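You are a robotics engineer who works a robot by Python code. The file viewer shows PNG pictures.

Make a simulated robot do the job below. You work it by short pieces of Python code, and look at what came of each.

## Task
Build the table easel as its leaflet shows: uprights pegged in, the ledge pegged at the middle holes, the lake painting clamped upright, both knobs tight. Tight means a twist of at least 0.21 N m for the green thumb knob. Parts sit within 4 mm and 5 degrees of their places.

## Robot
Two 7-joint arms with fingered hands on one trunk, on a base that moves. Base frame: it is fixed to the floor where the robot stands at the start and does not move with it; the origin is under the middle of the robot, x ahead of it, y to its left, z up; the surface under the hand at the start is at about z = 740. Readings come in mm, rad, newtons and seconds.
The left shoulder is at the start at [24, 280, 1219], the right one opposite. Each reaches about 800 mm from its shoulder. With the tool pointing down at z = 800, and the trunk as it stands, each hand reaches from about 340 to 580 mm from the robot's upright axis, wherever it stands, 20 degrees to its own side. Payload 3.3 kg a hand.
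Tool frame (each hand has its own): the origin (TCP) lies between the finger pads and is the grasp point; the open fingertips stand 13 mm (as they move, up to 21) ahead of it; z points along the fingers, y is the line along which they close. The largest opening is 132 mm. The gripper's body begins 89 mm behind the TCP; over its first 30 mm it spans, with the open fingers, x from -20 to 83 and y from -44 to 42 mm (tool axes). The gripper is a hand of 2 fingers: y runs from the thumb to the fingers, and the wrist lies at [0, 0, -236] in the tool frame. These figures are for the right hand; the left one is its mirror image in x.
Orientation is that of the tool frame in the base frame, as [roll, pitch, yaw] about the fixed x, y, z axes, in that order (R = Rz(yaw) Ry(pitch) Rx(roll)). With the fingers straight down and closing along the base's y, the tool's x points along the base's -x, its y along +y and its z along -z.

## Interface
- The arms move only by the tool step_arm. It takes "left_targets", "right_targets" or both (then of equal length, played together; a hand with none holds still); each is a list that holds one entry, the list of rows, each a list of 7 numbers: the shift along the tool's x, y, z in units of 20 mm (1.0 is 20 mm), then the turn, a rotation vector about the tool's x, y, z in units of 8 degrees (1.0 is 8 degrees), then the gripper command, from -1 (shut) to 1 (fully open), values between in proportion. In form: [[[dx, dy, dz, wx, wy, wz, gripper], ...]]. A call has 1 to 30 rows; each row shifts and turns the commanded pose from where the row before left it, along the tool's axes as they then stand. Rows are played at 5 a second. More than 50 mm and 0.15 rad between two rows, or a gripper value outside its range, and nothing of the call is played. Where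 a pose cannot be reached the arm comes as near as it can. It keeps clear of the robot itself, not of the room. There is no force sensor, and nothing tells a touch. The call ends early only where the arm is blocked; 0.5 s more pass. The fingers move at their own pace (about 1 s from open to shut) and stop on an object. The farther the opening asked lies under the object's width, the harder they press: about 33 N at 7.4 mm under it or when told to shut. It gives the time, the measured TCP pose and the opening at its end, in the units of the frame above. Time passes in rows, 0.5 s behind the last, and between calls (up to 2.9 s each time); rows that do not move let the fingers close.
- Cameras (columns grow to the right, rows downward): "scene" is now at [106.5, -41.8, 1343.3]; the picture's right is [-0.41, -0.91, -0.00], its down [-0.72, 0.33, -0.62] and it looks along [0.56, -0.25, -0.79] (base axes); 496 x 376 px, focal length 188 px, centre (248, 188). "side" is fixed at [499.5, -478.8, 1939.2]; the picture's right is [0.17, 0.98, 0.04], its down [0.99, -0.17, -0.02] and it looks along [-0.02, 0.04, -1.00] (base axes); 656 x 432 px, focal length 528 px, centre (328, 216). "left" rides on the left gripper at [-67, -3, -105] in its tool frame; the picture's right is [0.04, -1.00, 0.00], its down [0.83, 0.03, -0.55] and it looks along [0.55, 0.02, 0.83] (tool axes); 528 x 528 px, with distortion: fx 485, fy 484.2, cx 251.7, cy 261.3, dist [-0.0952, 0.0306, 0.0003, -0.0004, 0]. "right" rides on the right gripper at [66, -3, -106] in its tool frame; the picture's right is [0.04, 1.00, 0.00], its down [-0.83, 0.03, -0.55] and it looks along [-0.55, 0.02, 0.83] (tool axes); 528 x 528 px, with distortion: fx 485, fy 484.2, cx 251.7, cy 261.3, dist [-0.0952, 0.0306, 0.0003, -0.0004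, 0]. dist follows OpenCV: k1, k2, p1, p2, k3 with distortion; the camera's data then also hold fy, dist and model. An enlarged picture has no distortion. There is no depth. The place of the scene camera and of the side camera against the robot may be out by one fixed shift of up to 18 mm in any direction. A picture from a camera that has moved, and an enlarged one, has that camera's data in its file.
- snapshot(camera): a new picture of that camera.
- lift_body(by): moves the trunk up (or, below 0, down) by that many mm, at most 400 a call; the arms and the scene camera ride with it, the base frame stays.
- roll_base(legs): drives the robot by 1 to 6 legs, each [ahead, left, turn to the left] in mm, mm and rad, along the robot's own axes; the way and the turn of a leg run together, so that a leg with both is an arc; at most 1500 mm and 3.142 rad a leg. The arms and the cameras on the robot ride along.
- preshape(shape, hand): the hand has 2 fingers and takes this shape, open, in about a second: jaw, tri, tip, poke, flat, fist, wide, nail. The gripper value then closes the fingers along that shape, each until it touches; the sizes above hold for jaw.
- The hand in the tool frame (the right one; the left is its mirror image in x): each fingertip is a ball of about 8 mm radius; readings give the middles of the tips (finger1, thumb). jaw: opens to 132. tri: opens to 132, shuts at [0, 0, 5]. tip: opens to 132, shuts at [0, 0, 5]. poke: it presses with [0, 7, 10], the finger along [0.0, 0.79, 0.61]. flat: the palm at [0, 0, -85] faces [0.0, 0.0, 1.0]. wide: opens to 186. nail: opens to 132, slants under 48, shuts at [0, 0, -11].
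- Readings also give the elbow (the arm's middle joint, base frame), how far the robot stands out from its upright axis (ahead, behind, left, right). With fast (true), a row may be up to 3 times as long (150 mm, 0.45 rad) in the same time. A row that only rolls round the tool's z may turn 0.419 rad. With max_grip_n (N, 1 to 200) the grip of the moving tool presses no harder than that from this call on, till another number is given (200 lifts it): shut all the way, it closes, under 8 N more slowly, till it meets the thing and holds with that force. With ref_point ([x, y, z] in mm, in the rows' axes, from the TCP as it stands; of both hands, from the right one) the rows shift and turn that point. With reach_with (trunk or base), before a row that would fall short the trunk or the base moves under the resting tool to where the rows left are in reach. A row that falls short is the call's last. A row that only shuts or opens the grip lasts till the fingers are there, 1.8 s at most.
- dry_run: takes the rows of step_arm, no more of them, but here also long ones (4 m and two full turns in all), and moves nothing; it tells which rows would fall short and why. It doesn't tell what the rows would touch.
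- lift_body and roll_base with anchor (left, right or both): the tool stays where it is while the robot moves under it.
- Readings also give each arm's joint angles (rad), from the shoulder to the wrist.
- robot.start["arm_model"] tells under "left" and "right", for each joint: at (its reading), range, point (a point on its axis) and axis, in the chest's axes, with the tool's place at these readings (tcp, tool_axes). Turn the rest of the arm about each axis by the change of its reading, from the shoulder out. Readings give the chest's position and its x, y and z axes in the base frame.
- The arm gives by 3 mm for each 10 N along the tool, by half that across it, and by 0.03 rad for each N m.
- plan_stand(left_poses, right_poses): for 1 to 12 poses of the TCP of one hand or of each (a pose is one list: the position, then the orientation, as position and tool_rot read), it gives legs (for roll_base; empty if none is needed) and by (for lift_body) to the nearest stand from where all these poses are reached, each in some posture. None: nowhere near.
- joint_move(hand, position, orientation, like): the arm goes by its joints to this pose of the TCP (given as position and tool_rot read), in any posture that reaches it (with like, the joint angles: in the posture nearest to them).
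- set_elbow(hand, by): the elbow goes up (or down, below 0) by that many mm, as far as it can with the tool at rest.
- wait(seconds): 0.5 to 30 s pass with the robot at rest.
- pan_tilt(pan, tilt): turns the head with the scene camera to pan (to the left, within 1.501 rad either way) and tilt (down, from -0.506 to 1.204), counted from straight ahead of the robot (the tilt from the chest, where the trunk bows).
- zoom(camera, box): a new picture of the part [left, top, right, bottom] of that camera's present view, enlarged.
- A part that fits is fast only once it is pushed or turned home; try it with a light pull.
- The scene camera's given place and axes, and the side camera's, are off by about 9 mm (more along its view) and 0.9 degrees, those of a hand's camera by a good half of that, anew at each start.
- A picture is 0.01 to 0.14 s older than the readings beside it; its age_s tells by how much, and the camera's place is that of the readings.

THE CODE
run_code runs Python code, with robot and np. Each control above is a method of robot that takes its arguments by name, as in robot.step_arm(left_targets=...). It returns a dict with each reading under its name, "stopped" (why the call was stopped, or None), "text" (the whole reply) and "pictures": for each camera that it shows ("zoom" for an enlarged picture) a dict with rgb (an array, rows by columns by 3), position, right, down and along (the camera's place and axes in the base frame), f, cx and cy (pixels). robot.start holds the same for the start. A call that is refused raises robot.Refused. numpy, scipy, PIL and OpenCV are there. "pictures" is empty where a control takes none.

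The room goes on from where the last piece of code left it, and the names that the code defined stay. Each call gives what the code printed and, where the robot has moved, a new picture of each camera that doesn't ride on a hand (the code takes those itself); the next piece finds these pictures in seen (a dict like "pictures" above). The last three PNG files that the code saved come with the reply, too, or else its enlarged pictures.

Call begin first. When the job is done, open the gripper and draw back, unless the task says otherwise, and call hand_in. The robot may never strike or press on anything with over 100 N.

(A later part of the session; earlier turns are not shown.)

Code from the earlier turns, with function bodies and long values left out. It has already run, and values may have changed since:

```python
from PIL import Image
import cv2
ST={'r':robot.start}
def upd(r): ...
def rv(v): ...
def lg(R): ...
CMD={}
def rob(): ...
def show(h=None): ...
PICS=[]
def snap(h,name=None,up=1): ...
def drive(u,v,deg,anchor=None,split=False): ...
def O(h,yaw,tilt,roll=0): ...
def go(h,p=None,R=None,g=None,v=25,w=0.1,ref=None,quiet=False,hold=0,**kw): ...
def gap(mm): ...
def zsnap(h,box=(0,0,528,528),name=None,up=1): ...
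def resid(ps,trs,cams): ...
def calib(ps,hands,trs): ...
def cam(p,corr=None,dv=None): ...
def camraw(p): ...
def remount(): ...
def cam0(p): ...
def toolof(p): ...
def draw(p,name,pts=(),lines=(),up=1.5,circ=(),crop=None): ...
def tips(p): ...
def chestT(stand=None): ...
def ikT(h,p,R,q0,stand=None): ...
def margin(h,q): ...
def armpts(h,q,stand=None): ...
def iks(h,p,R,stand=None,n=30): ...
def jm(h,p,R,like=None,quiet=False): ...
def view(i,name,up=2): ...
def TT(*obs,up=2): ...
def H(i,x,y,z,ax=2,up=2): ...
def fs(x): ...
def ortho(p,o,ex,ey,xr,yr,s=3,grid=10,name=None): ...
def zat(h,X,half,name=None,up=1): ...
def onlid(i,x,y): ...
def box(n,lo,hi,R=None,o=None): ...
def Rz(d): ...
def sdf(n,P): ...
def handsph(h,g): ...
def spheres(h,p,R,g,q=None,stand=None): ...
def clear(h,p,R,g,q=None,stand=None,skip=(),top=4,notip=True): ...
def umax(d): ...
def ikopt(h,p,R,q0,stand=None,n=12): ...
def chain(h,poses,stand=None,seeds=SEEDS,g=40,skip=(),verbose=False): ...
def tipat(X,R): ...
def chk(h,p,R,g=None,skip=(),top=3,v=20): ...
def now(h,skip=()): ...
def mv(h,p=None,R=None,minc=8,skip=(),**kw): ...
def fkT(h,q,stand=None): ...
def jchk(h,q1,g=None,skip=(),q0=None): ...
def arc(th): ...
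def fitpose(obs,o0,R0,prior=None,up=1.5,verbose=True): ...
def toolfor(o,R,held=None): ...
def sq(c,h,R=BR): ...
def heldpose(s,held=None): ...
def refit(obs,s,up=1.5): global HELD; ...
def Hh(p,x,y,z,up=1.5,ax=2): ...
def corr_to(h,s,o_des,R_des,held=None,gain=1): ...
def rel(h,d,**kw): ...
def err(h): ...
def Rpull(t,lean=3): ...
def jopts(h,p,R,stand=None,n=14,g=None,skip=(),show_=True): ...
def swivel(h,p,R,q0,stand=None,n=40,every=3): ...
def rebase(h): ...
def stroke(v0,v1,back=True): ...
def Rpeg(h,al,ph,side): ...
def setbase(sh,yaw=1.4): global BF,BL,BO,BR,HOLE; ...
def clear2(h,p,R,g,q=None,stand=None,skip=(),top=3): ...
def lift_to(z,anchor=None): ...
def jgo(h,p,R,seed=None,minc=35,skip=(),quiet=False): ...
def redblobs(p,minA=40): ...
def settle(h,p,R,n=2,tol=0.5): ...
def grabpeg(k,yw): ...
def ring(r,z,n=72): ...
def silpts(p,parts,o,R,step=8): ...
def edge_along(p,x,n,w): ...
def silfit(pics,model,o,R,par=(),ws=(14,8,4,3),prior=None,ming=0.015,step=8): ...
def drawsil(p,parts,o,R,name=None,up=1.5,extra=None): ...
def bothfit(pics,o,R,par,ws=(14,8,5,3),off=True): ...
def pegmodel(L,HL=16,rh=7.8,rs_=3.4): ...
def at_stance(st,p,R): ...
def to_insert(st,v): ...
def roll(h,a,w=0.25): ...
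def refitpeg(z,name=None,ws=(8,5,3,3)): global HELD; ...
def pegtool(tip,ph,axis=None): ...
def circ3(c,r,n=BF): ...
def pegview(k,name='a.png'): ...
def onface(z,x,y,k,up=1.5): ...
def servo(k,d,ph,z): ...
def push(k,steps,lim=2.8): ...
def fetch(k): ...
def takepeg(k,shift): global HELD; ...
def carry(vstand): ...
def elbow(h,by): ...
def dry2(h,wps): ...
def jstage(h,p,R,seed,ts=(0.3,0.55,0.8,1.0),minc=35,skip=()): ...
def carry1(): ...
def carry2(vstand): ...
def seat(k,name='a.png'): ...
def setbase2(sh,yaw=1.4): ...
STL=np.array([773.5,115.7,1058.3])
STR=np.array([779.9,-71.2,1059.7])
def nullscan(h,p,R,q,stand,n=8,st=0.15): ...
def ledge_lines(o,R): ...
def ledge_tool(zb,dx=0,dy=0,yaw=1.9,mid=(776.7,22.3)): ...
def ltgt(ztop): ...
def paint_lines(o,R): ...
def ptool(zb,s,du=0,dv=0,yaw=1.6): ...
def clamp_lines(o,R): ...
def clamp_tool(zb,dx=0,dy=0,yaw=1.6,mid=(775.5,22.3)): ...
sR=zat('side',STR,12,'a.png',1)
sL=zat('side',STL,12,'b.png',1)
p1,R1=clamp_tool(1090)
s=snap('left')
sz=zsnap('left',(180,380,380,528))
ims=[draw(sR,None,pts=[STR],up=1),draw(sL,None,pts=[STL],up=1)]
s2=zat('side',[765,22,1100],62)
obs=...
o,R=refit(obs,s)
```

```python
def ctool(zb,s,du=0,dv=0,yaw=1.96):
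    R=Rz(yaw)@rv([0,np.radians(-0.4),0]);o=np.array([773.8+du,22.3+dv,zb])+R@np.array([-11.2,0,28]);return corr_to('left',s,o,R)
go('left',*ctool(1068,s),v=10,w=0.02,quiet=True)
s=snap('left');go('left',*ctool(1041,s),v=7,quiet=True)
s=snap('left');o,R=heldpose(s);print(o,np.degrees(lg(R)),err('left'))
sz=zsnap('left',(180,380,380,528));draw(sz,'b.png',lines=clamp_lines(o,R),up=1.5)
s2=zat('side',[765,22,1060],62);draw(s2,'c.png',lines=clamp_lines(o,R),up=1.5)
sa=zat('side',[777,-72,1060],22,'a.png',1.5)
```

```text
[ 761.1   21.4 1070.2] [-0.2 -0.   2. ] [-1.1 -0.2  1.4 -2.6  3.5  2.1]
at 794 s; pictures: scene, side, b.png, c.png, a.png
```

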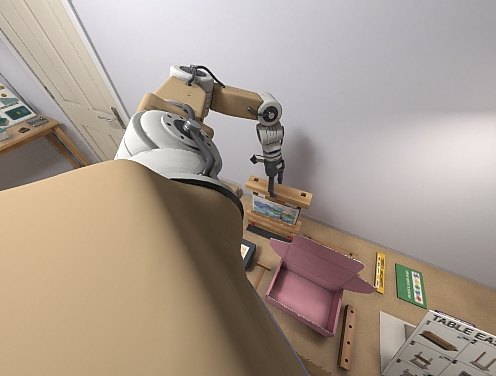

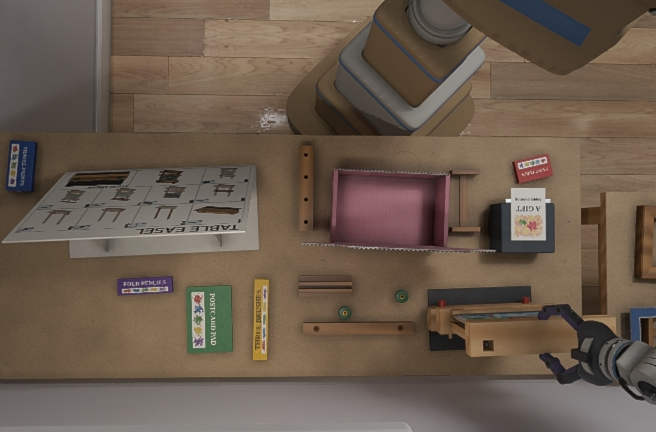

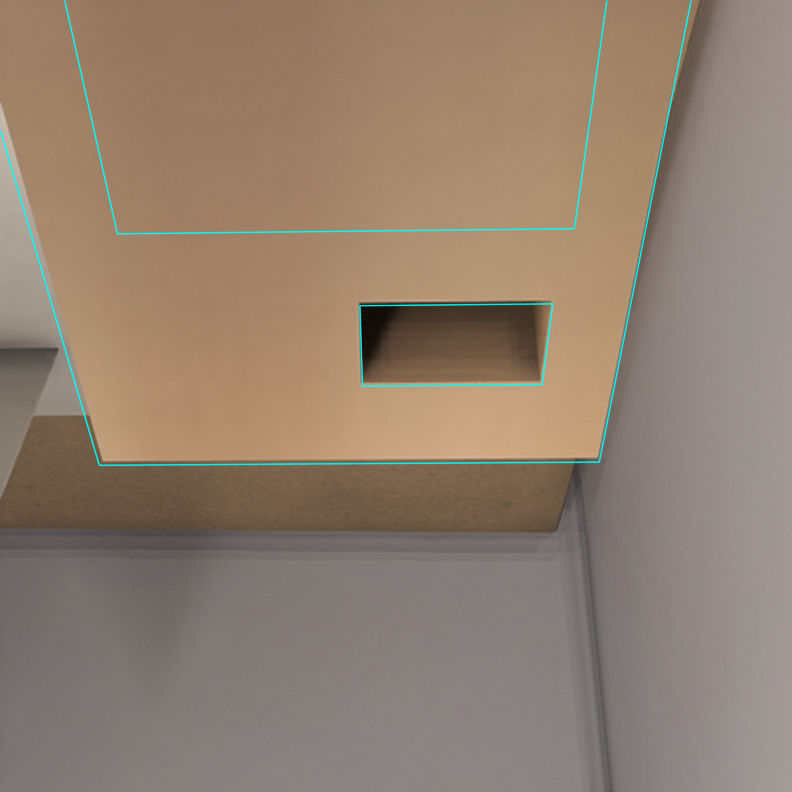

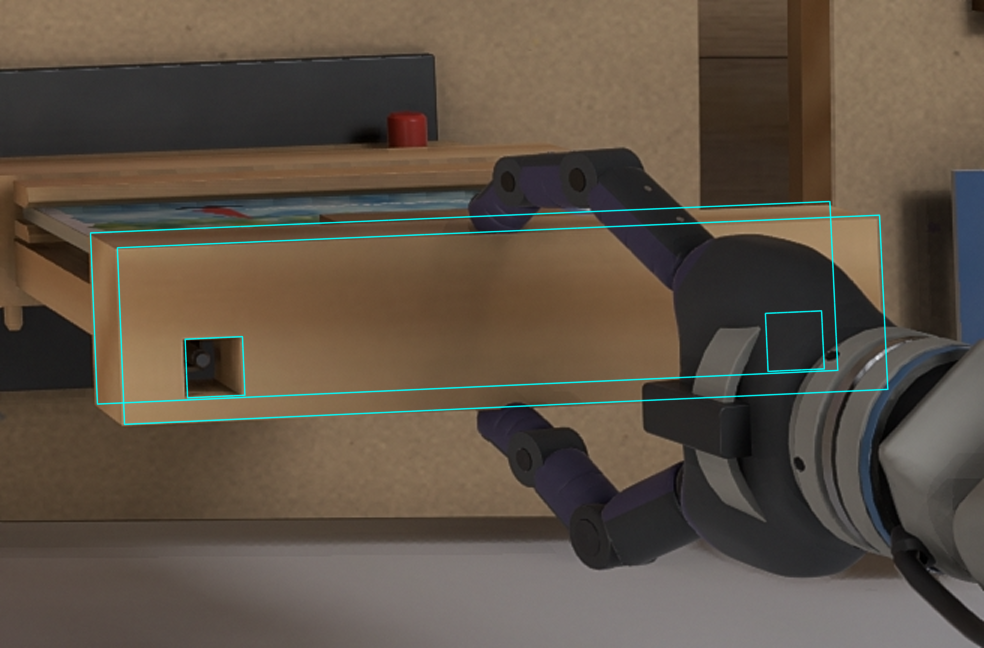

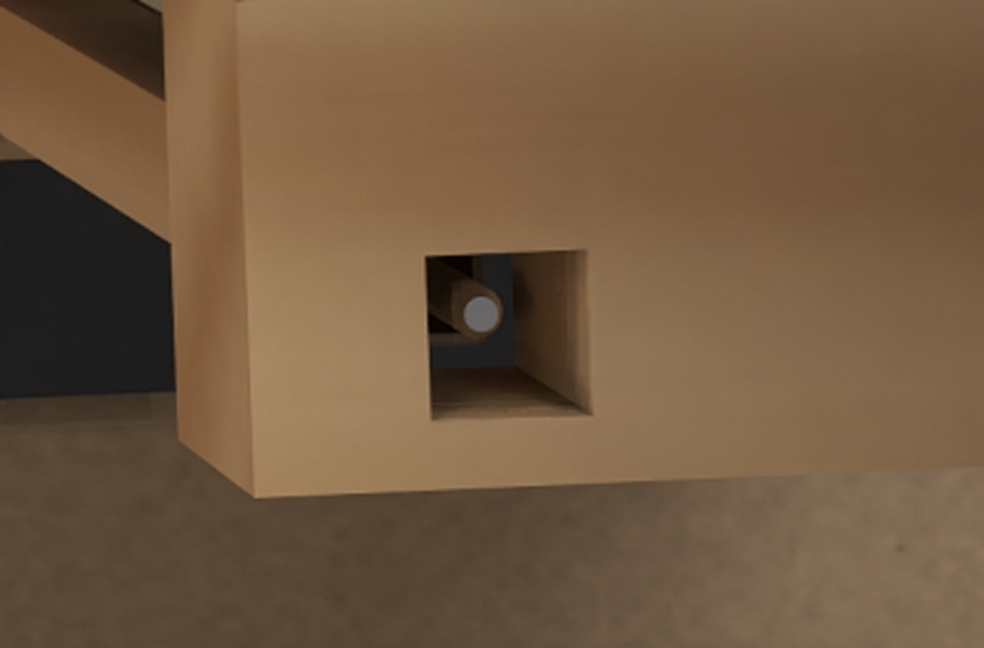

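```python
rel('left',[0.4,0,0],quiet=True)
for k in range(5):
    rel('left',[0,0,-4.4],v=2.2,quiet=True);e=err('left');print(k,np.round(heldpose(snap('left'))[0],1),np.round(e,1))
    if e[2]>3.6: break
s=snap('left');o,R=heldpose(s)
sz=zsnap('left',(180,380,380,528));draw(sz,'b.png',lines=clamp_lines(o,R),up=1)
s2=zat('side',[765,22,1040],62);draw(s2,'c.png',lines=clamp_lines(o,R),up=1.5)
sc=zsnap('scene',(235,165,325,233),'a.png',2)
```

```text
0 [ 762.5   21.4 1065.5] [ 0.4 -0.6  0.7 -2.6  3.5  2.1]
1 [ 762.6   22.6 1061.1] [-0.4 -0.   0.8 -2.6  3.5  2.1]
2 [ 761.5   20.6 1056.5] [-1.3 -1.9  0.3 -2.6  1.5  2.5]
3 [ 762.8   22.3 1052.6] [ 0.6  0.7  1.5 -2.6  3.5  2.1]
4 [ 763.3   23.  1047.8] [ 0.4  0.4  1.  -2.6  3.5  2.1]
at 799 s; pictures: scene, side, b.png, c.png, a.png
```

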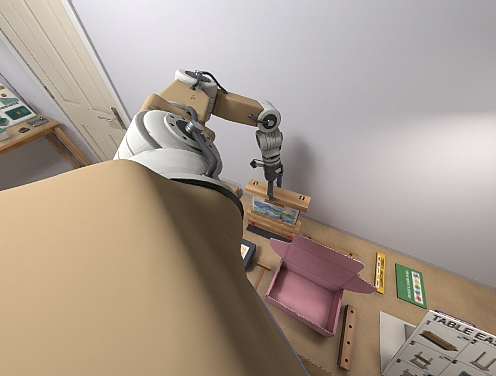

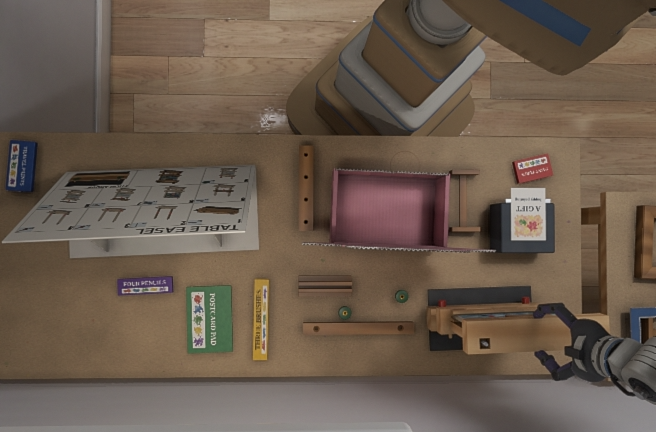

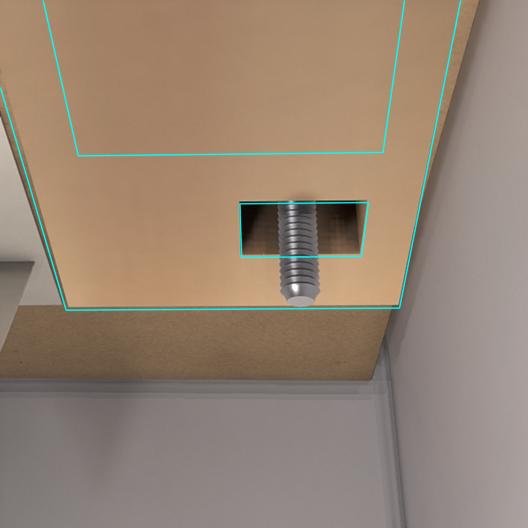

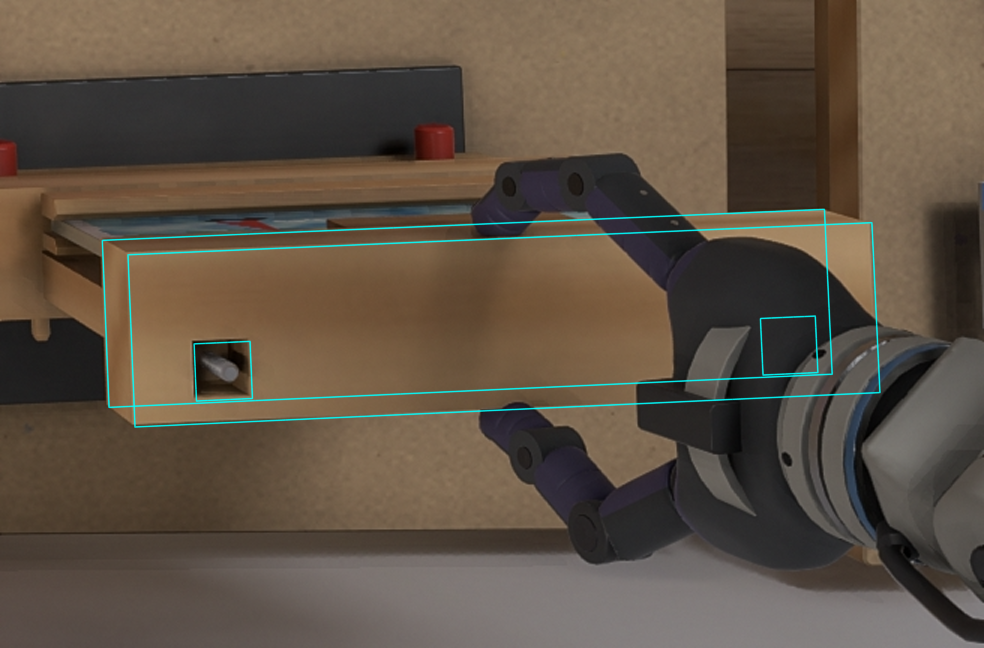

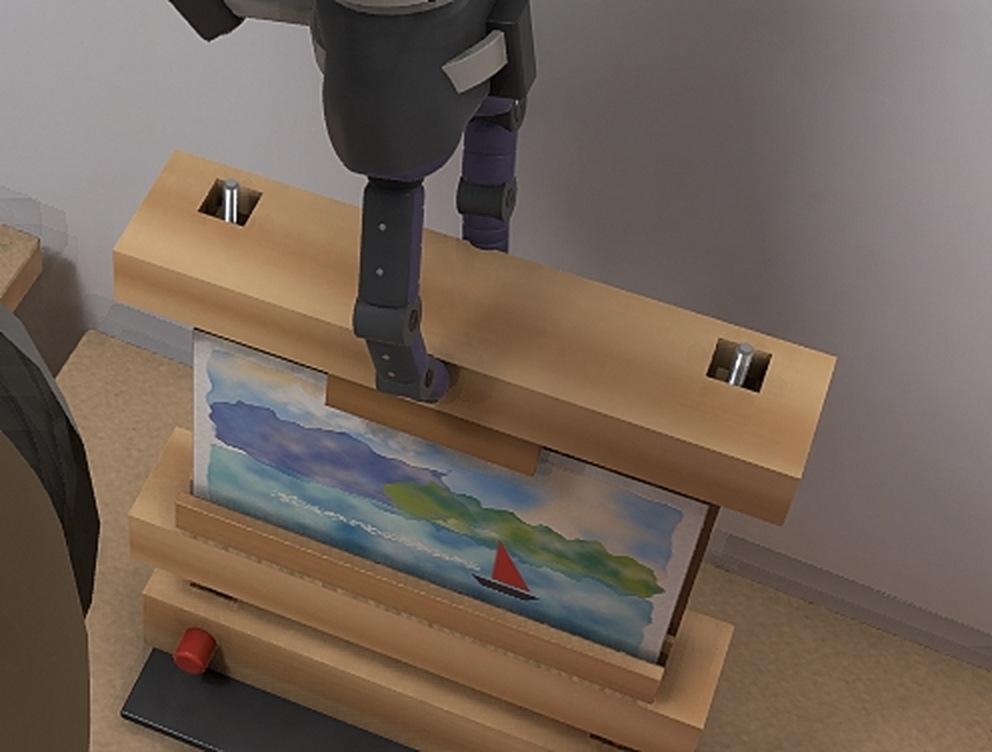

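```python
for k in range(11):
    rel('left',[0,0,-3],v=2,quiet=True);e=err('left');print(k,np.round(heldpose(snap('left'))[0],1),np.round(e,1))
    if e[2]>3.0: break
s=snap('left');o,R=heldpose(s)
sz=zsnap('left',(180,380,380,528));draw(sz,'b.png',lines=clamp_lines(o,R),up=1)
s2=zat('side',[765,22,1020],62);draw(s2,'c.png',lines=clamp_lines(o,R),up=1.5)
sc=zsnap('scene',(235,165,325,233),'a.png',2)
```

```text
0 [ 762.5   23.1 1044.8] [-0.   0.3  0.6 -2.6  3.5  2.1]
1 [ 762.2   22.1 1042.5] [-0.2  0.1  0.6 -2.6  3.5  2.1]
2 [ 761.7   22.4 1038.2] [-0.1 -0.1 -0.2 -2.6  1.5  2.5]
3 [ 761.8   22.3 1035.8] [-1.1 -0.2  1.  -2.6  3.5  2.1]
4 [ 762.5   21.7 1032.3] [-0.3 -0.2 -0.  -2.6  3.5  2.1]
5 [ 761.6   23.7 1030.5] [-1.2  2.2  0.9 -2.6  3.5  2.1]
6 [ 762.5   22.1 1026.6] [ 0.2  0.1  0.4 -2.6  3.5  2.1]
7 [ 763.6   21.6 1026. ] [ 1.3 -0.5  3.3 -3.6  3.4  4.1]
at 806 s; pictures: scene, side, b.png, c.png, a.png
```

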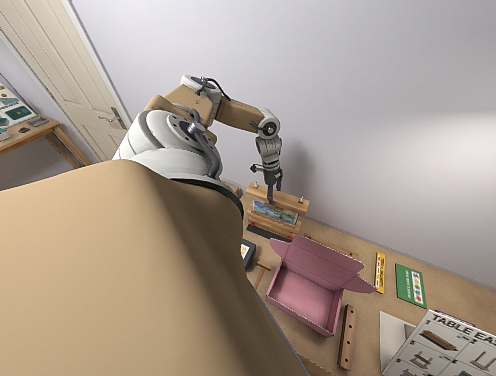

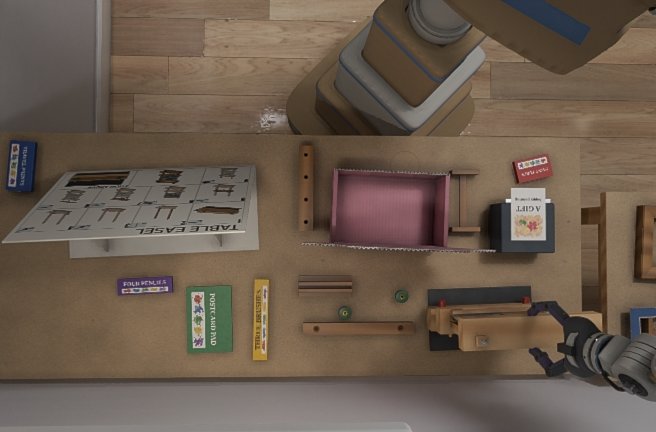

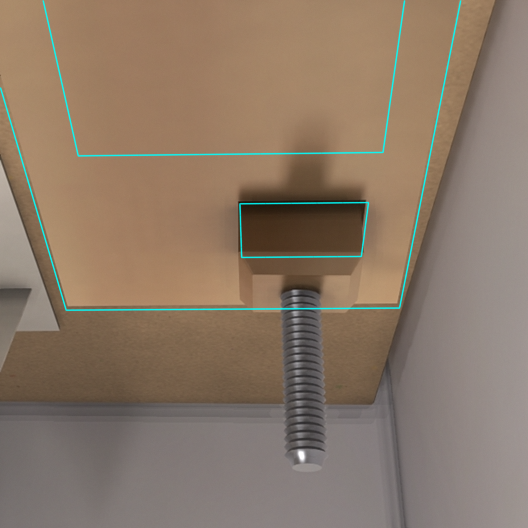

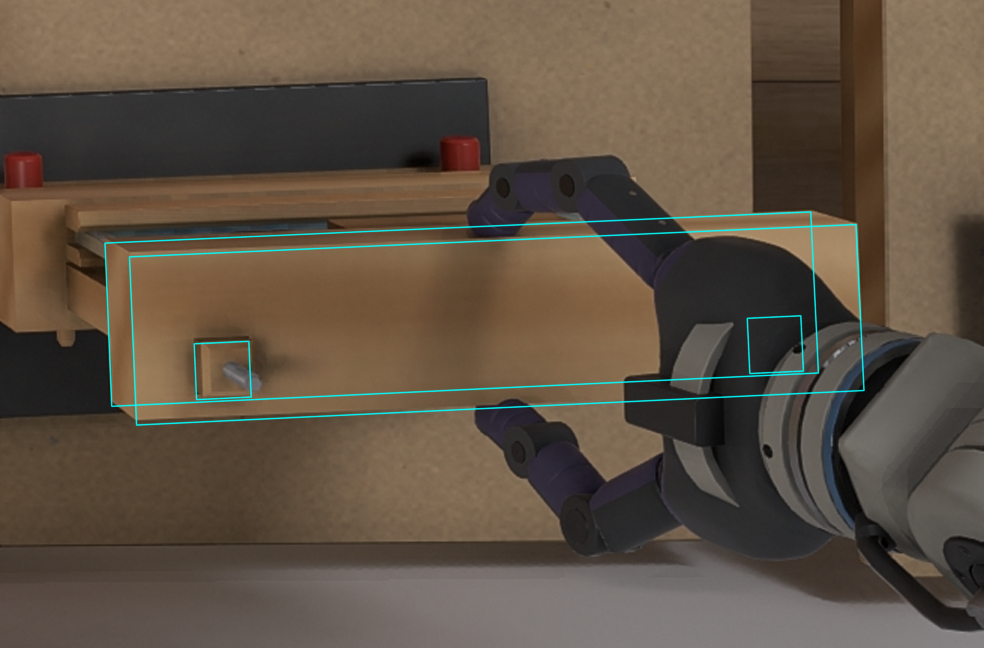

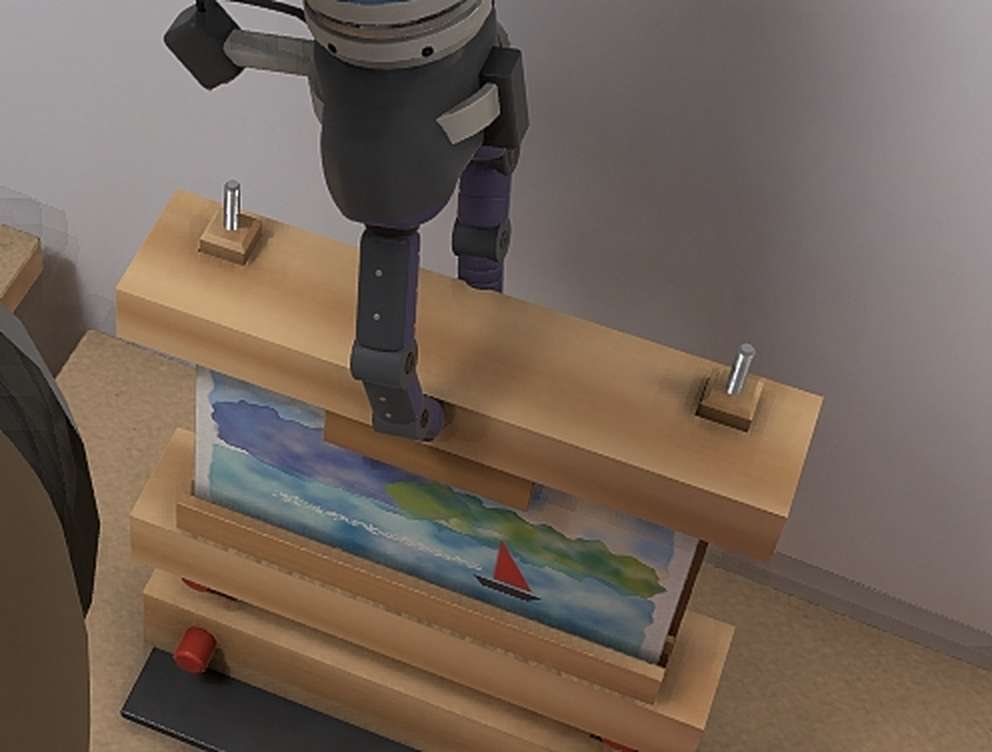

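```python
rel('left',[0,0,2.5],quiet=True)
go('left',g=gap(76),hold=3,quiet=True)
CLO=np.array([762.6,22.2,1026.]);box('clamp',[-28,-125,-28],[28,125,0],Rz(1.9),CLO)
rel('left',[0,0,40],v=10,quiet=True)
pa=snap('left','a.png',1.5)
mv('left',CMD['left'][0]+[0,0,60],v=20,quiet=True)
mv('left',[770,-120,1122],O('left',90,-5),v=25)
print(pa['id'])
q0=np.array(ST['r']['left_joint angles']);Ry=O('left',90,0)
pk=[([804,-259,900],Ry),([804,-259,752],Ry)]
hi=[([804,-259,950],Ry),([790,-200,1090],Ry),([774,22,1090],Ry),([774,22,1045],Ry)]
SK=('bar','table')
for st in [(175,-200,-45),(175,-250,-45),(175,-300,-45),(175,-350,-45),(176,-350,-35),(178,-250,-55),(178,-300,-55)]:
    for cz in (1200,1250,1300):
        b=chain('left',pk,stand=(*st,cz),seeds=[q0,[1.3,0.7,-2,1.3,-1,0,0]],g=40,skip=SK)
        print(st,cz,'pick %.2f'%b[1],[round(margin('left',q),2) for q in b[3]],b[2],np.round(b[3][-1],2).tolist())
    b=chain('left',hi,stand=(*st,1470),seeds=[q0,[1.3,0.7,-2,1.3,-1,0,0]],g=26,skip=SK)
    print(st,'   hi %.2f'%b[1],[round(margin('left',q),2) for q in b[3]],b[2],np.round(b[3][-1],2).tolist())
```

```text
left [ 767.7 -118.6 1124.2] z [-0.0, -0.09, -1.0] y [-1.0, 0.0, 0.0] gap 76.6  err [-2.3  1.4  2.2] rot(mrad) [-1.7  0.6 -1.6] 
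   q [1.38, 0.97, -1.44, 1.41, -1.44, -0.07, -0.37] elb [ 675.2   87.1 1444.5]
robot [ 170.9 -126.7  -44.7] chest z 1473.1 t 812.1 stopped None
   path [(57, 'stR', 'tip'), (79, 'upR', 'tip'), (84, 'clamp', 'tip')] now [(72, 'stR', 'tip'), (88, 'clamp', 'tip'), (88, 'upR', 'tip')]
422
(175, -200, -45) 1200 pick 0.25 [0.25, 0.38] (np.float64(5.9247093769332935), 'lid') [1.39, 0.39, -2.19, 0.58, -1.01, 0.45, -0.41]
(175, -200, -45) 1250 pick 0.04 [0.3, 0.04] (np.float64(5.504958250993468), 'lid') [1.25, 0.26, -2.52, 0.37, -0.7, 0.71, -0.17]
(175, -200, -45) 1300 pick -0.27 [0.36, 0.03] (np.float64(84.53017836993229), 'wall') [1.04, 0.17, -2.54, 0.06, -0.6, 0.82, -0.14]
(175, -200, -45)    hi -3.10 [0.03] None [1.12, 0.19, -2.54, 0.14, -0.67, 0.81, -0.18]
(175, -250, -45) 1200 pick 0.24 [0.24, 0.42] (np.float64(26.421529332473895), 'lid') [1.4, 0.63, -2.02, 0.87, -1.05, 0.23, -0.45]
(175, -250, -45) 1250 pick 0.30 [0.3, 0.49] (np.float64(27.933722339196052), 'lid') [1.26, 0.5, -2.07, 0.61, -0.94, 0.33, -0.5]
(175, -250, -45) 1300 pick 0.03 [0.36, 0.03] (np.float64(23.066727592895177), 'lid') [1.11, 0.33, -2.54, 0.34, -0.54, 0.69, -0.14]
(175, -250, -45)    hi 0.26 [0.35, 0.32, 0.45, 0.28] (np.float64(83.66647655149927), 'wall') [-0.87, 1.85, -0.05, 1.52, -0.64, 0.22, -0.6]
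(175, -300, -45) 1200 pick 0.21 [0.21, 0.43] (np.float64(36.38275881980721), 'lid') [1.41, 0.81, -1.99, 1.06, -1.04, 0.15, -0.47]
(175, -300, -45) 1250 pick 0.29 [0.29, 0.49] (np.float64(40.44858728664899), 'lid') [1.23, 0.71, -1.92, 0.84, -0.97, 0.17, -0.57]
(175, -300, -45) 1300 pick 0.36 [0.36, 0.46] (np.float64(41.63492800608134), 'lid') [1.11, 0.53, -2.1, 0.52, -0.8, 0.38, -0.53]
(175, -300, -45)    hi 0.23 [0.55, 0.3, 0.7, 0.51] (np.float64(79.27180026386316), 'wall') [0.02, 1.6, -0.66, 1.38, -0.95, 0.14, -0.94]
(175, -350, -45) 1200 pick 0.17 [0.17, 0.42] (np.float64(37.7151988607136), 'lid') [1.38, 0.97, -1.94, 1.17, -1.04, 0.1, -0.54]
(175, -350, -45) 1250 pick 0.25 [0.25, 0.51] (np.float64(47.5524202439253), 'lid') [1.21, 0.88, -1.88, 0.98, -0.95, 0.12, -0.61]
(175, -350, -45) 1300 pick 0.34 [0.34, 0.62] (np.float64(51.473223616245434), 'lid') [1.07, 0.72, -1.89, 0.69, -0.85, 0.22, -0.68]
(175, -350, -45)    hi 0.21 [0.55, 0.27, 0.72, 0.72] (np.float64(74.46315126751745), 'wall') [-0.11, 1.68, -0.76, 1.3, -0.74, 0.3, -0.95]
(176, -350, -35) 1200 pick 0.25 [0.25, 0.42] (np.float64(13.080193944354292), 'lid') [1.4, 0.56, -2.07, 0.77, -1.04, 0.3, -0.64]
(176, -350, -35) 1250 pick 0.30 [0.3, 0.35] (np.float64(17.51621584414724), 'lid') [1.26, 0.42, -2.22, 0.5, -0.88, 0.47, -0.61]
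(176, -350, -35) 1300 pick -0.09 [0.36, 0.03] (np.float64(81.06169779303059), 'wall') [1.04, 0.25, -2.54, 0.11, -0.57, 0.8, -0.35]
(176, -350, -35)    hi 0.16 [0.16, 0.33, 0.25, 0.39] (np.float64(83.03060019324937), 'wall') [1.33, 1.32, -1.86, 1.07, -1.08, 0.19, -1.15]
(178, -250, -55) 1200 pick 0.15 [0.15, 0.43] (np.float64(47.671320772142664), 'stR') [1.38, 1.02, -1.94, 1.26, -1.04, 0.06, -0.34]
(178, -250, -55) 1250 pick 0.23 [0.23, 0.51] (np.float64(65.05419614570627), 'lid') [1.19, 0.94, -1.85, 1.08, -0.96, 0.06, -0.42]
(178, -250, -55) 1300 pick 0.34 [0.34, 0.6] (np.float64(65.94270602563137), 'lid') [1.04, 0.8, -1.81, 0.82, -0.87, 0.12, -0.5]
(178, -250, -55)    hi 0.25 [0.55, 0.25, 0.62, 0.75] (np.float64(69.37510258595921), 'wall') [0.16, 1.82, -1.23, 1.64, -0.5, 0.19, -0.62]
(178, -300, -55) 1200 pick 0.08 [0.08, 0.43] (np.float64(48.75020692326005), 'lid') [1.33, 1.18, -1.88, 1.36, -1.04, 0.01, -0.41]
(178, -300, -55) 1250 pick 0.19 [0.19, 0.54] (np.float64(65.61195199283395), 'wall') [1.13, 1.09, -1.79, 1.2, -0.93, 0.02, -0.47]
(178, -300, -55) 1300 pick 0.32 [0.32, 0.63] (np.float64(65.67632859783009), 'wall') [0.97, 0.96, -1.74, 0.97, -0.84, 0.07, -0.55]
(178, -300, -55)    hi 0.21 [0.57, 0.21, 0.59, 0.72] (np.float64(66.61460497078735), 'wall') [0.14, 1.84, -1.4, 1.55, -0.32, 0.29, -0.66]
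at 812 s; pictures: scene, side, a.png
```

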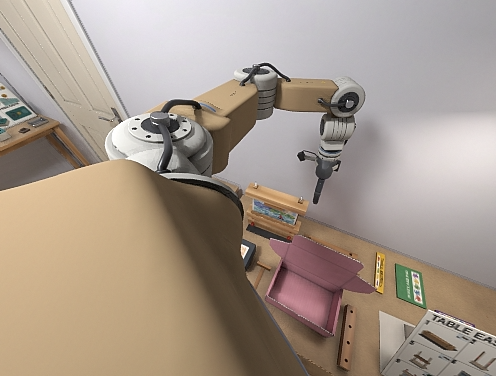

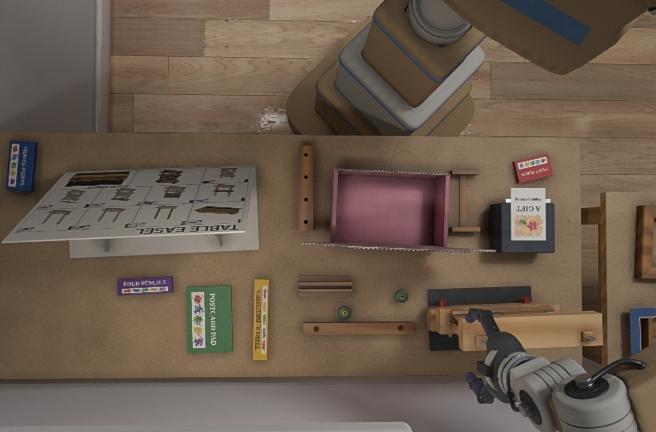

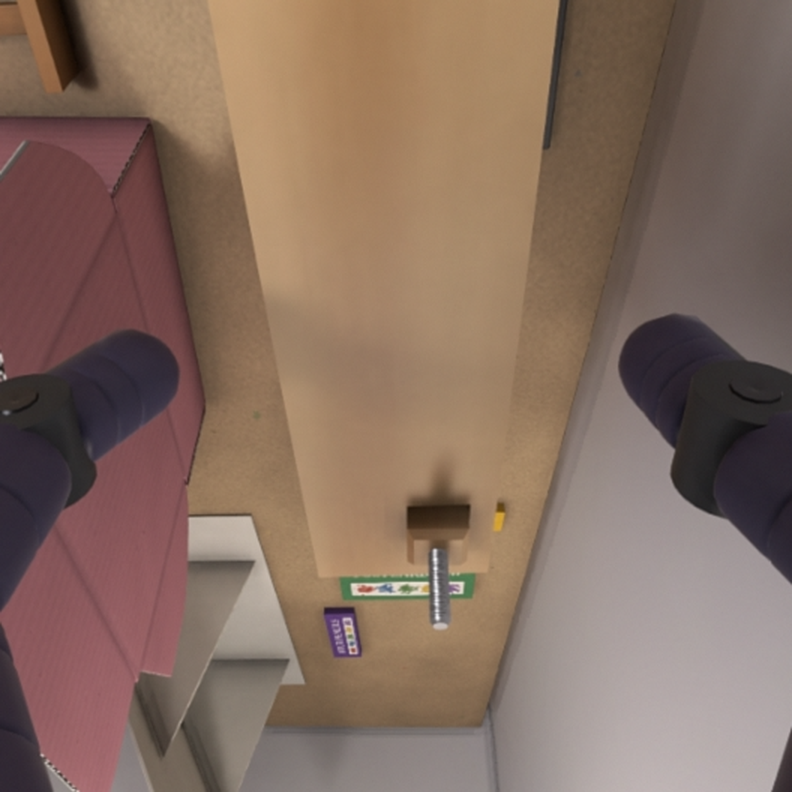

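```python
drive(176,-280,-55);rebase('left');print(rob())
mv('left',[800,-215,1000],O('left',90,-5),g=gap(40),quiet=True)
lift_to(1300,anchor='left');rebase('left')
mv('left',[800,-230,860],O('left',90,0))
pa=snap('left','a.png',2);print(pa['id'])
sc=snap('scene','b.png',2)
```

```text
[ 179.2 -278.7  -55.1]
left [ 800.1 -228.6  859.1] z [0.0, -0.0, -1.0] y [-1.0, 0.0, -0.0] gap 40.1  err [ 0.1  1.4 -0.9] rot(mrad) [-0.  -1.6 -1.5] 
   q [1.5, 1.21, -2.1, 1.45, -0.97, 0.04, -0.36] elb [ 708.4  -84.1 1281.5]
robot [ 179.3 -278.4  -55.1] chest z 1302.1 t 822.0 stopped None
   path [(31, 'clamp', 'camera'), (51, 'upR', 'camera'), (53, 'stR', 'camera')] now [(44, 'clamp', 'camera'), (61, 'upR', 'camera'), (70, 'wall', 'wrist')]
425
at 822 s; pictures: scene, side, a.png, b.png
```

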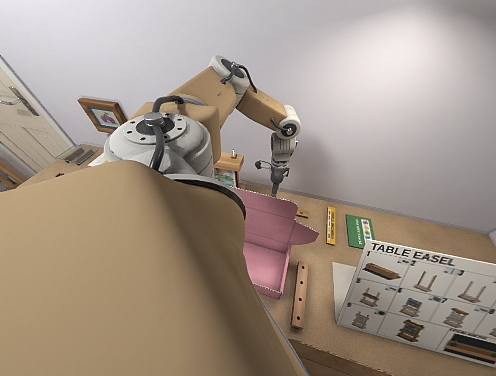

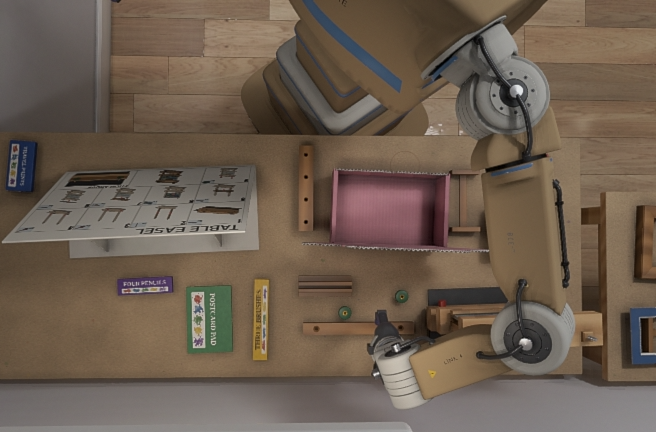

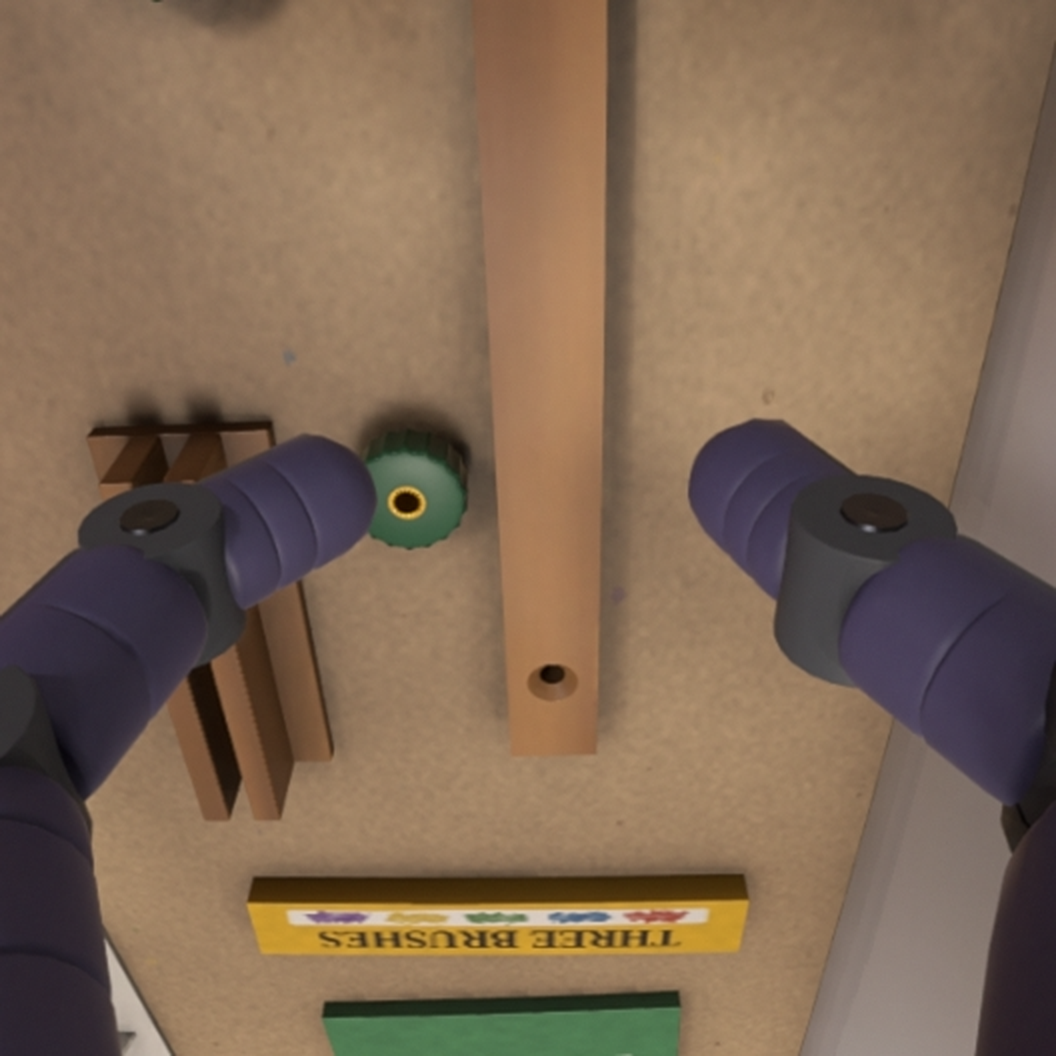

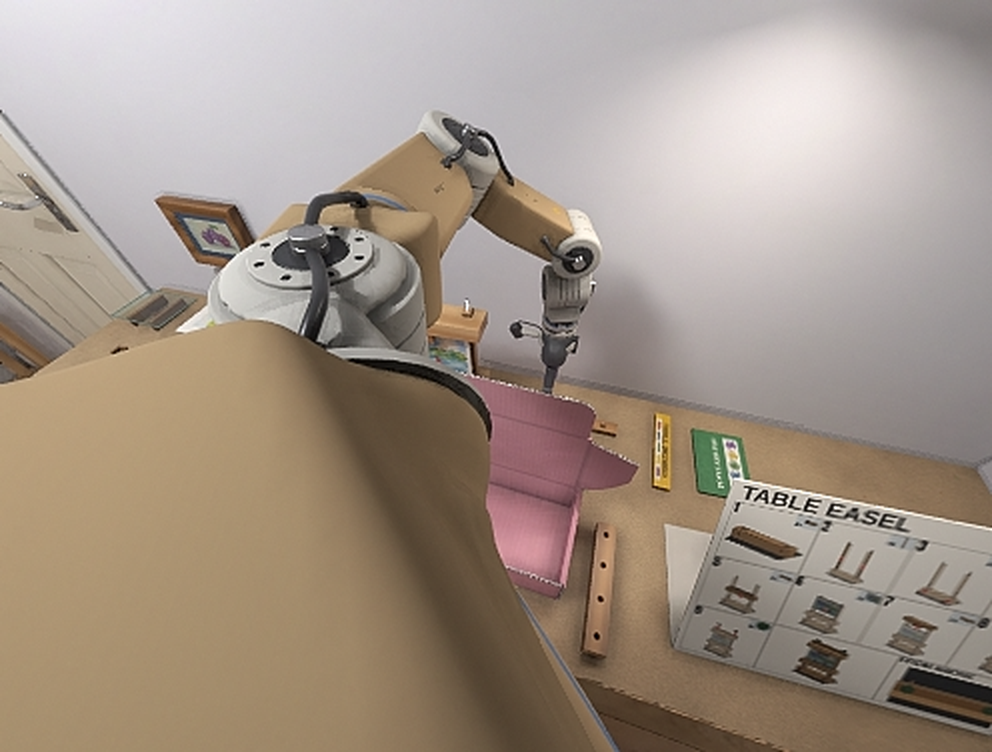

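```python
c=[]
for p in PICS:
    if p['hand'] in('left','right'):
        o_,R_=cam(p);X=np.array([510,-700,870.]);d=(X-o_)@R_
        if d[2]>0 and np.linalg.norm(d)<520 and abs(d[0]/d[2])<0.9 and abs(d[1]/d[2])<0.9 and o_[0]<480: c.append(p['id'])
print(c)
c=c[:30]
T_=[cv2.putText(cv2.resize(PICS[i]['rgb'],(220,220),interpolation=cv2.INTER_AREA).copy(),str(i),(3,18),0,0.6,(255,0,0),2) for i in c]
while len(T_)%6: T_.append(np.zeros((220,220,3),np.uint8))
Image.fromarray(np.concatenate([np.concatenate(T_[i:i+6],1) for i in range(0,len(T_),6)])).save('a.png')
```

```text
[]
Traceback (most recent call last):
  File "code178", line 11, in <module>
    Image.fromarray(np.concatenate([np.concatenate(T_[i:i+6],1) for i in range(0,len(T_),6)])).save('a.png')
                    ~~~~~~~~~~~~~~^^^^^^^^^^^^^^^^^^^^^^^^^^^^^^^^^^^^^^^^^^^^^^^^^^^^^^^^^^^
ValueError: need at least one array to concatenate
at 822 s; pictures: none, as the robot has not moved
```

```python
print([(p['id'],p['hand'],int(p['f'])) for p in PICS[:40]])
print([k for k in ST['r'].keys()])
print(ST['r']['text'][:1500])
```

```text
[(0, 'left', 485), (1, 'right', 485), (2, 'left', 485), (3, 'left', 837), (4, 'left', 485), (5, 'left', 485), (6, 'left', 485), (7, 'left', 485), (8, 'left', 485), (9, 'left', 485), (10, 'left', 485), (11, 'left', 485), (12, 'left', 485), (13, 'left', 485), (14, 'left', 485), (15, 'left', 485), (16, 'left', 485), (17, 'left', 485), (18, 'left', 485), (19, 'left', 485), (20, 'left', 485), (21, 'right', 485), (22, 'right', 485), (23, 'right', 485), (24, 'right', 485), (25, 'right', 485), (26, 'right', 485), (27, 'right', 485), (28, 'right', 485), (29, 'right', 485), (30, 'right', 485), (31, 'right', 485), (32, 'side', 2073), (33, 'side', 1924), (34, 'side', 1629), (35, 'side',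 1754), (36, 'side', 1754), (37, 'side', 1754), (38, 'side', 1754), (39, 'side', 1754)]
['stopped', 'text', 'time', 'left_position', 'left_tool_rot', 'left_finger_gap', 'left_shape', 'left_fingertips', 'left_joint angles', 'left_elbow', 'right_position', 'right_tool_rot', 'right_finger_gap', 'right_shape', 'right_fingertips', 'right_joint angles', 'right_elbow', "left joints allow a turn about the tool's z of", 'trunk travel left (down, up)', 'robot x, y, heading', 'stands out', 'chest position', 'chest axes', 'head pan, tilt', 'pictures']
time: 822.0
left_position: [749.6, -361.2, 859.1]
left_tool_rot: [-3.14, 0.0, -1.743]
left_finger_gap: 40.1
left_shape: jaw
left_fingertips: [[-0.3, 28.4, 4.8], [0.3, -29.5, 5.0]]
left_joint angles: [1.504, 1.211, -2.105, 1.452, -0.969, 0.038, -0.356]
left_elbow: [683.8, -203.2, 1281.5]
right_position: [78.5, -741.0, 1187.5]
right_tool_rot: [3.141, -0.171, -0.78]
right_finger_gap: 132.2
right_shape: jaw
right_fingertips: [[-0.1, 73.4, 5.6], [-0.4, -74.2, 5.1]]
right_joint angles: [2.283, 0.632, -1.751, 2.007, -1.457, 0.464, -2.107]
right_elbow: [-168.7, -684.5, 1462.0]
left joints allow a turn about the tool's z of: [2.793, -3.491]
trunk travel left (down, up): [-585.0, 176.0]
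robot x, y, heading: [129.4, -304.8, -1.132]
stands out: [437.0, 305.0, 609.0, 491.0]
chest position: [130.2, -310.3, 1302.1]
chest axes: [[0.4287, -0.9034, -0.0096], [0.9035, 0.4287, -0.0013], [0.0053, -0.0081, 1.0]]
head pan, tilt: [1.251, 0.85]
at 822 s; pictures: none, as the robot has not moved
```

```python
upd(robot.pan_tilt(pan=0.0,tilt=0.85))
sc=snap('scene','a.png',2)
```

```text
at 824 s; pictures: scene, side, a.png
```

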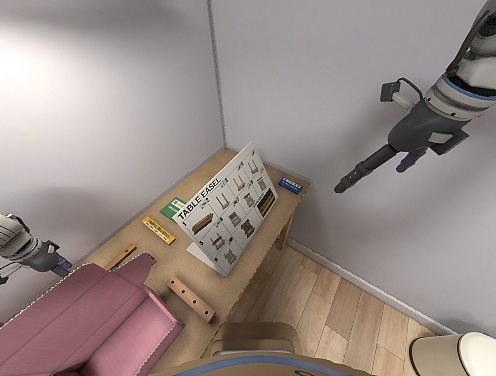

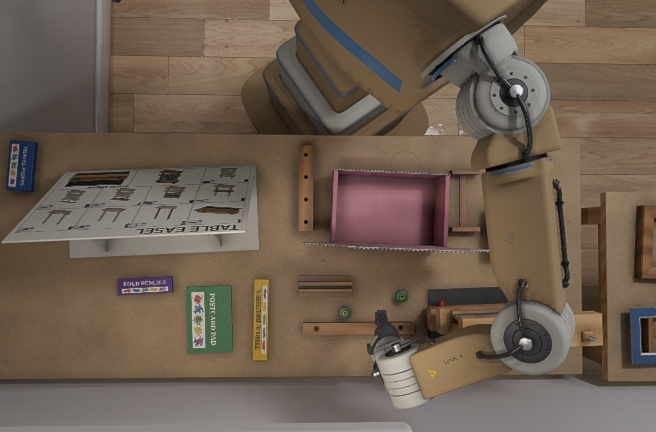

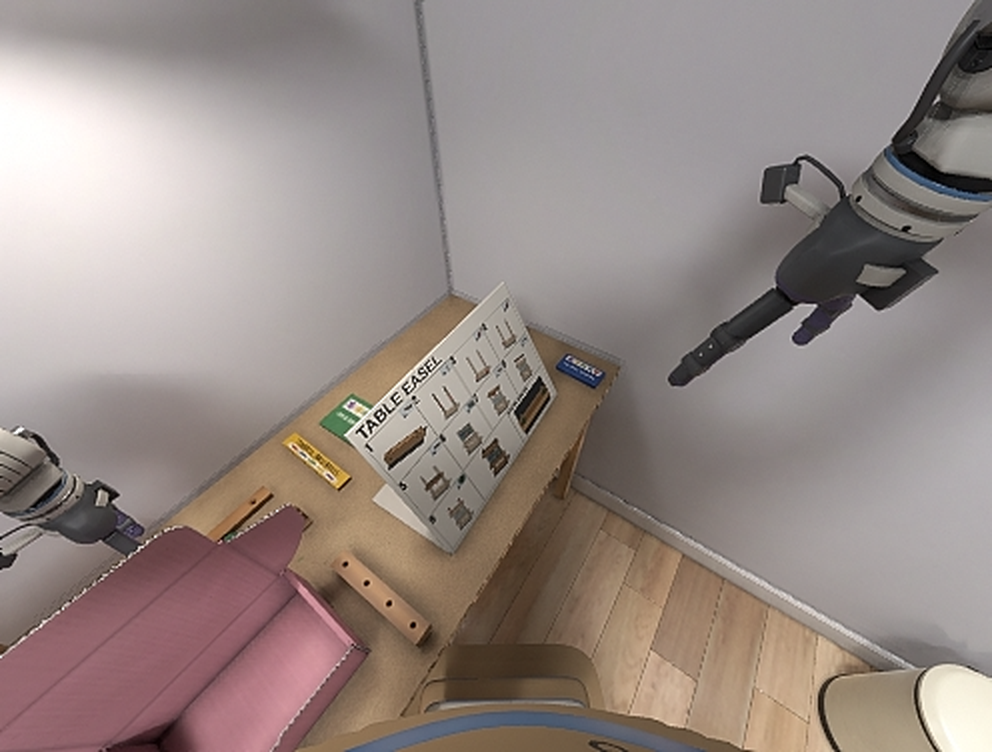

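```python
upd(robot.pan_tilt(pan=1.3,tilt=0.8))
rebase('right');RPARK=(CMD['right'][0].copy(),CMD['right'][1].copy());print(RPARK[0],RPARK[1][:,0])
roll('right',2.7);show('right');print(CMD['right'][1][:,0])
tg=([300,-740,1080],O('right',180,-20));print(chk('right',*tg),dry2('right',[tg]))
```

```text
[ 203.1 -716.4 1186.6] [ 0.8 -0.6  0.2]
right [ 202.1 -717.2 1187. ] z [0.14, -0.1, -0.99] y [0.17, 0.98, -0.07] gap 132.2  err [-1.  -0.7  0.4] rot(mrad) [-1.6  1.4  0.3] 
   q [2.46, 0.6, -2.01, 2.04, -1.23, 0.52, 0.62] elb [ -55.2 -681.5 1497.3]
robot [ 179.3 -278.4  -55.1] chest z 1303.7 t 829.0 stopped None
[-1.   0.2 -0.2]
[(264, 'leafrib2', 'tip'), (278, 'leaflet', 'tip'), (307, 'wallR', 'finger')] every row is in reach
at 829 s; pictures: scene, side
```

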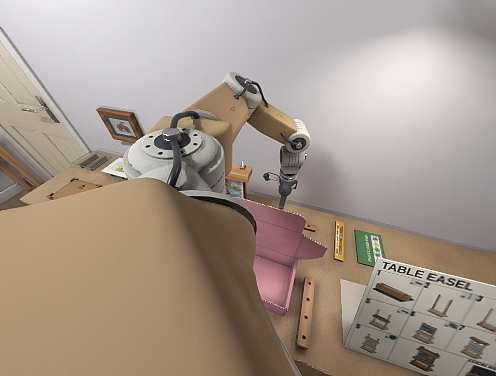

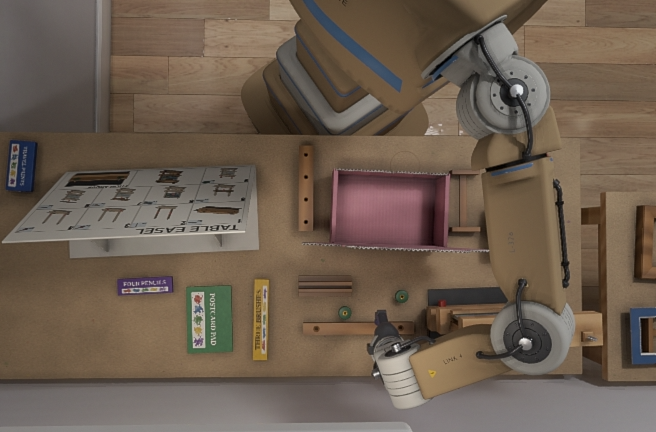

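```python
mv('right',[340,-740,1020],O('right',180,-20),quiet=True)
pr=snap('right');Image.fromarray(pr['rgb'][::-1,::-1]).resize((1056,1056),Image.LANCZOS).save('a.png')
```

```text
at 831 s; pictures: scene, side, a.png
```

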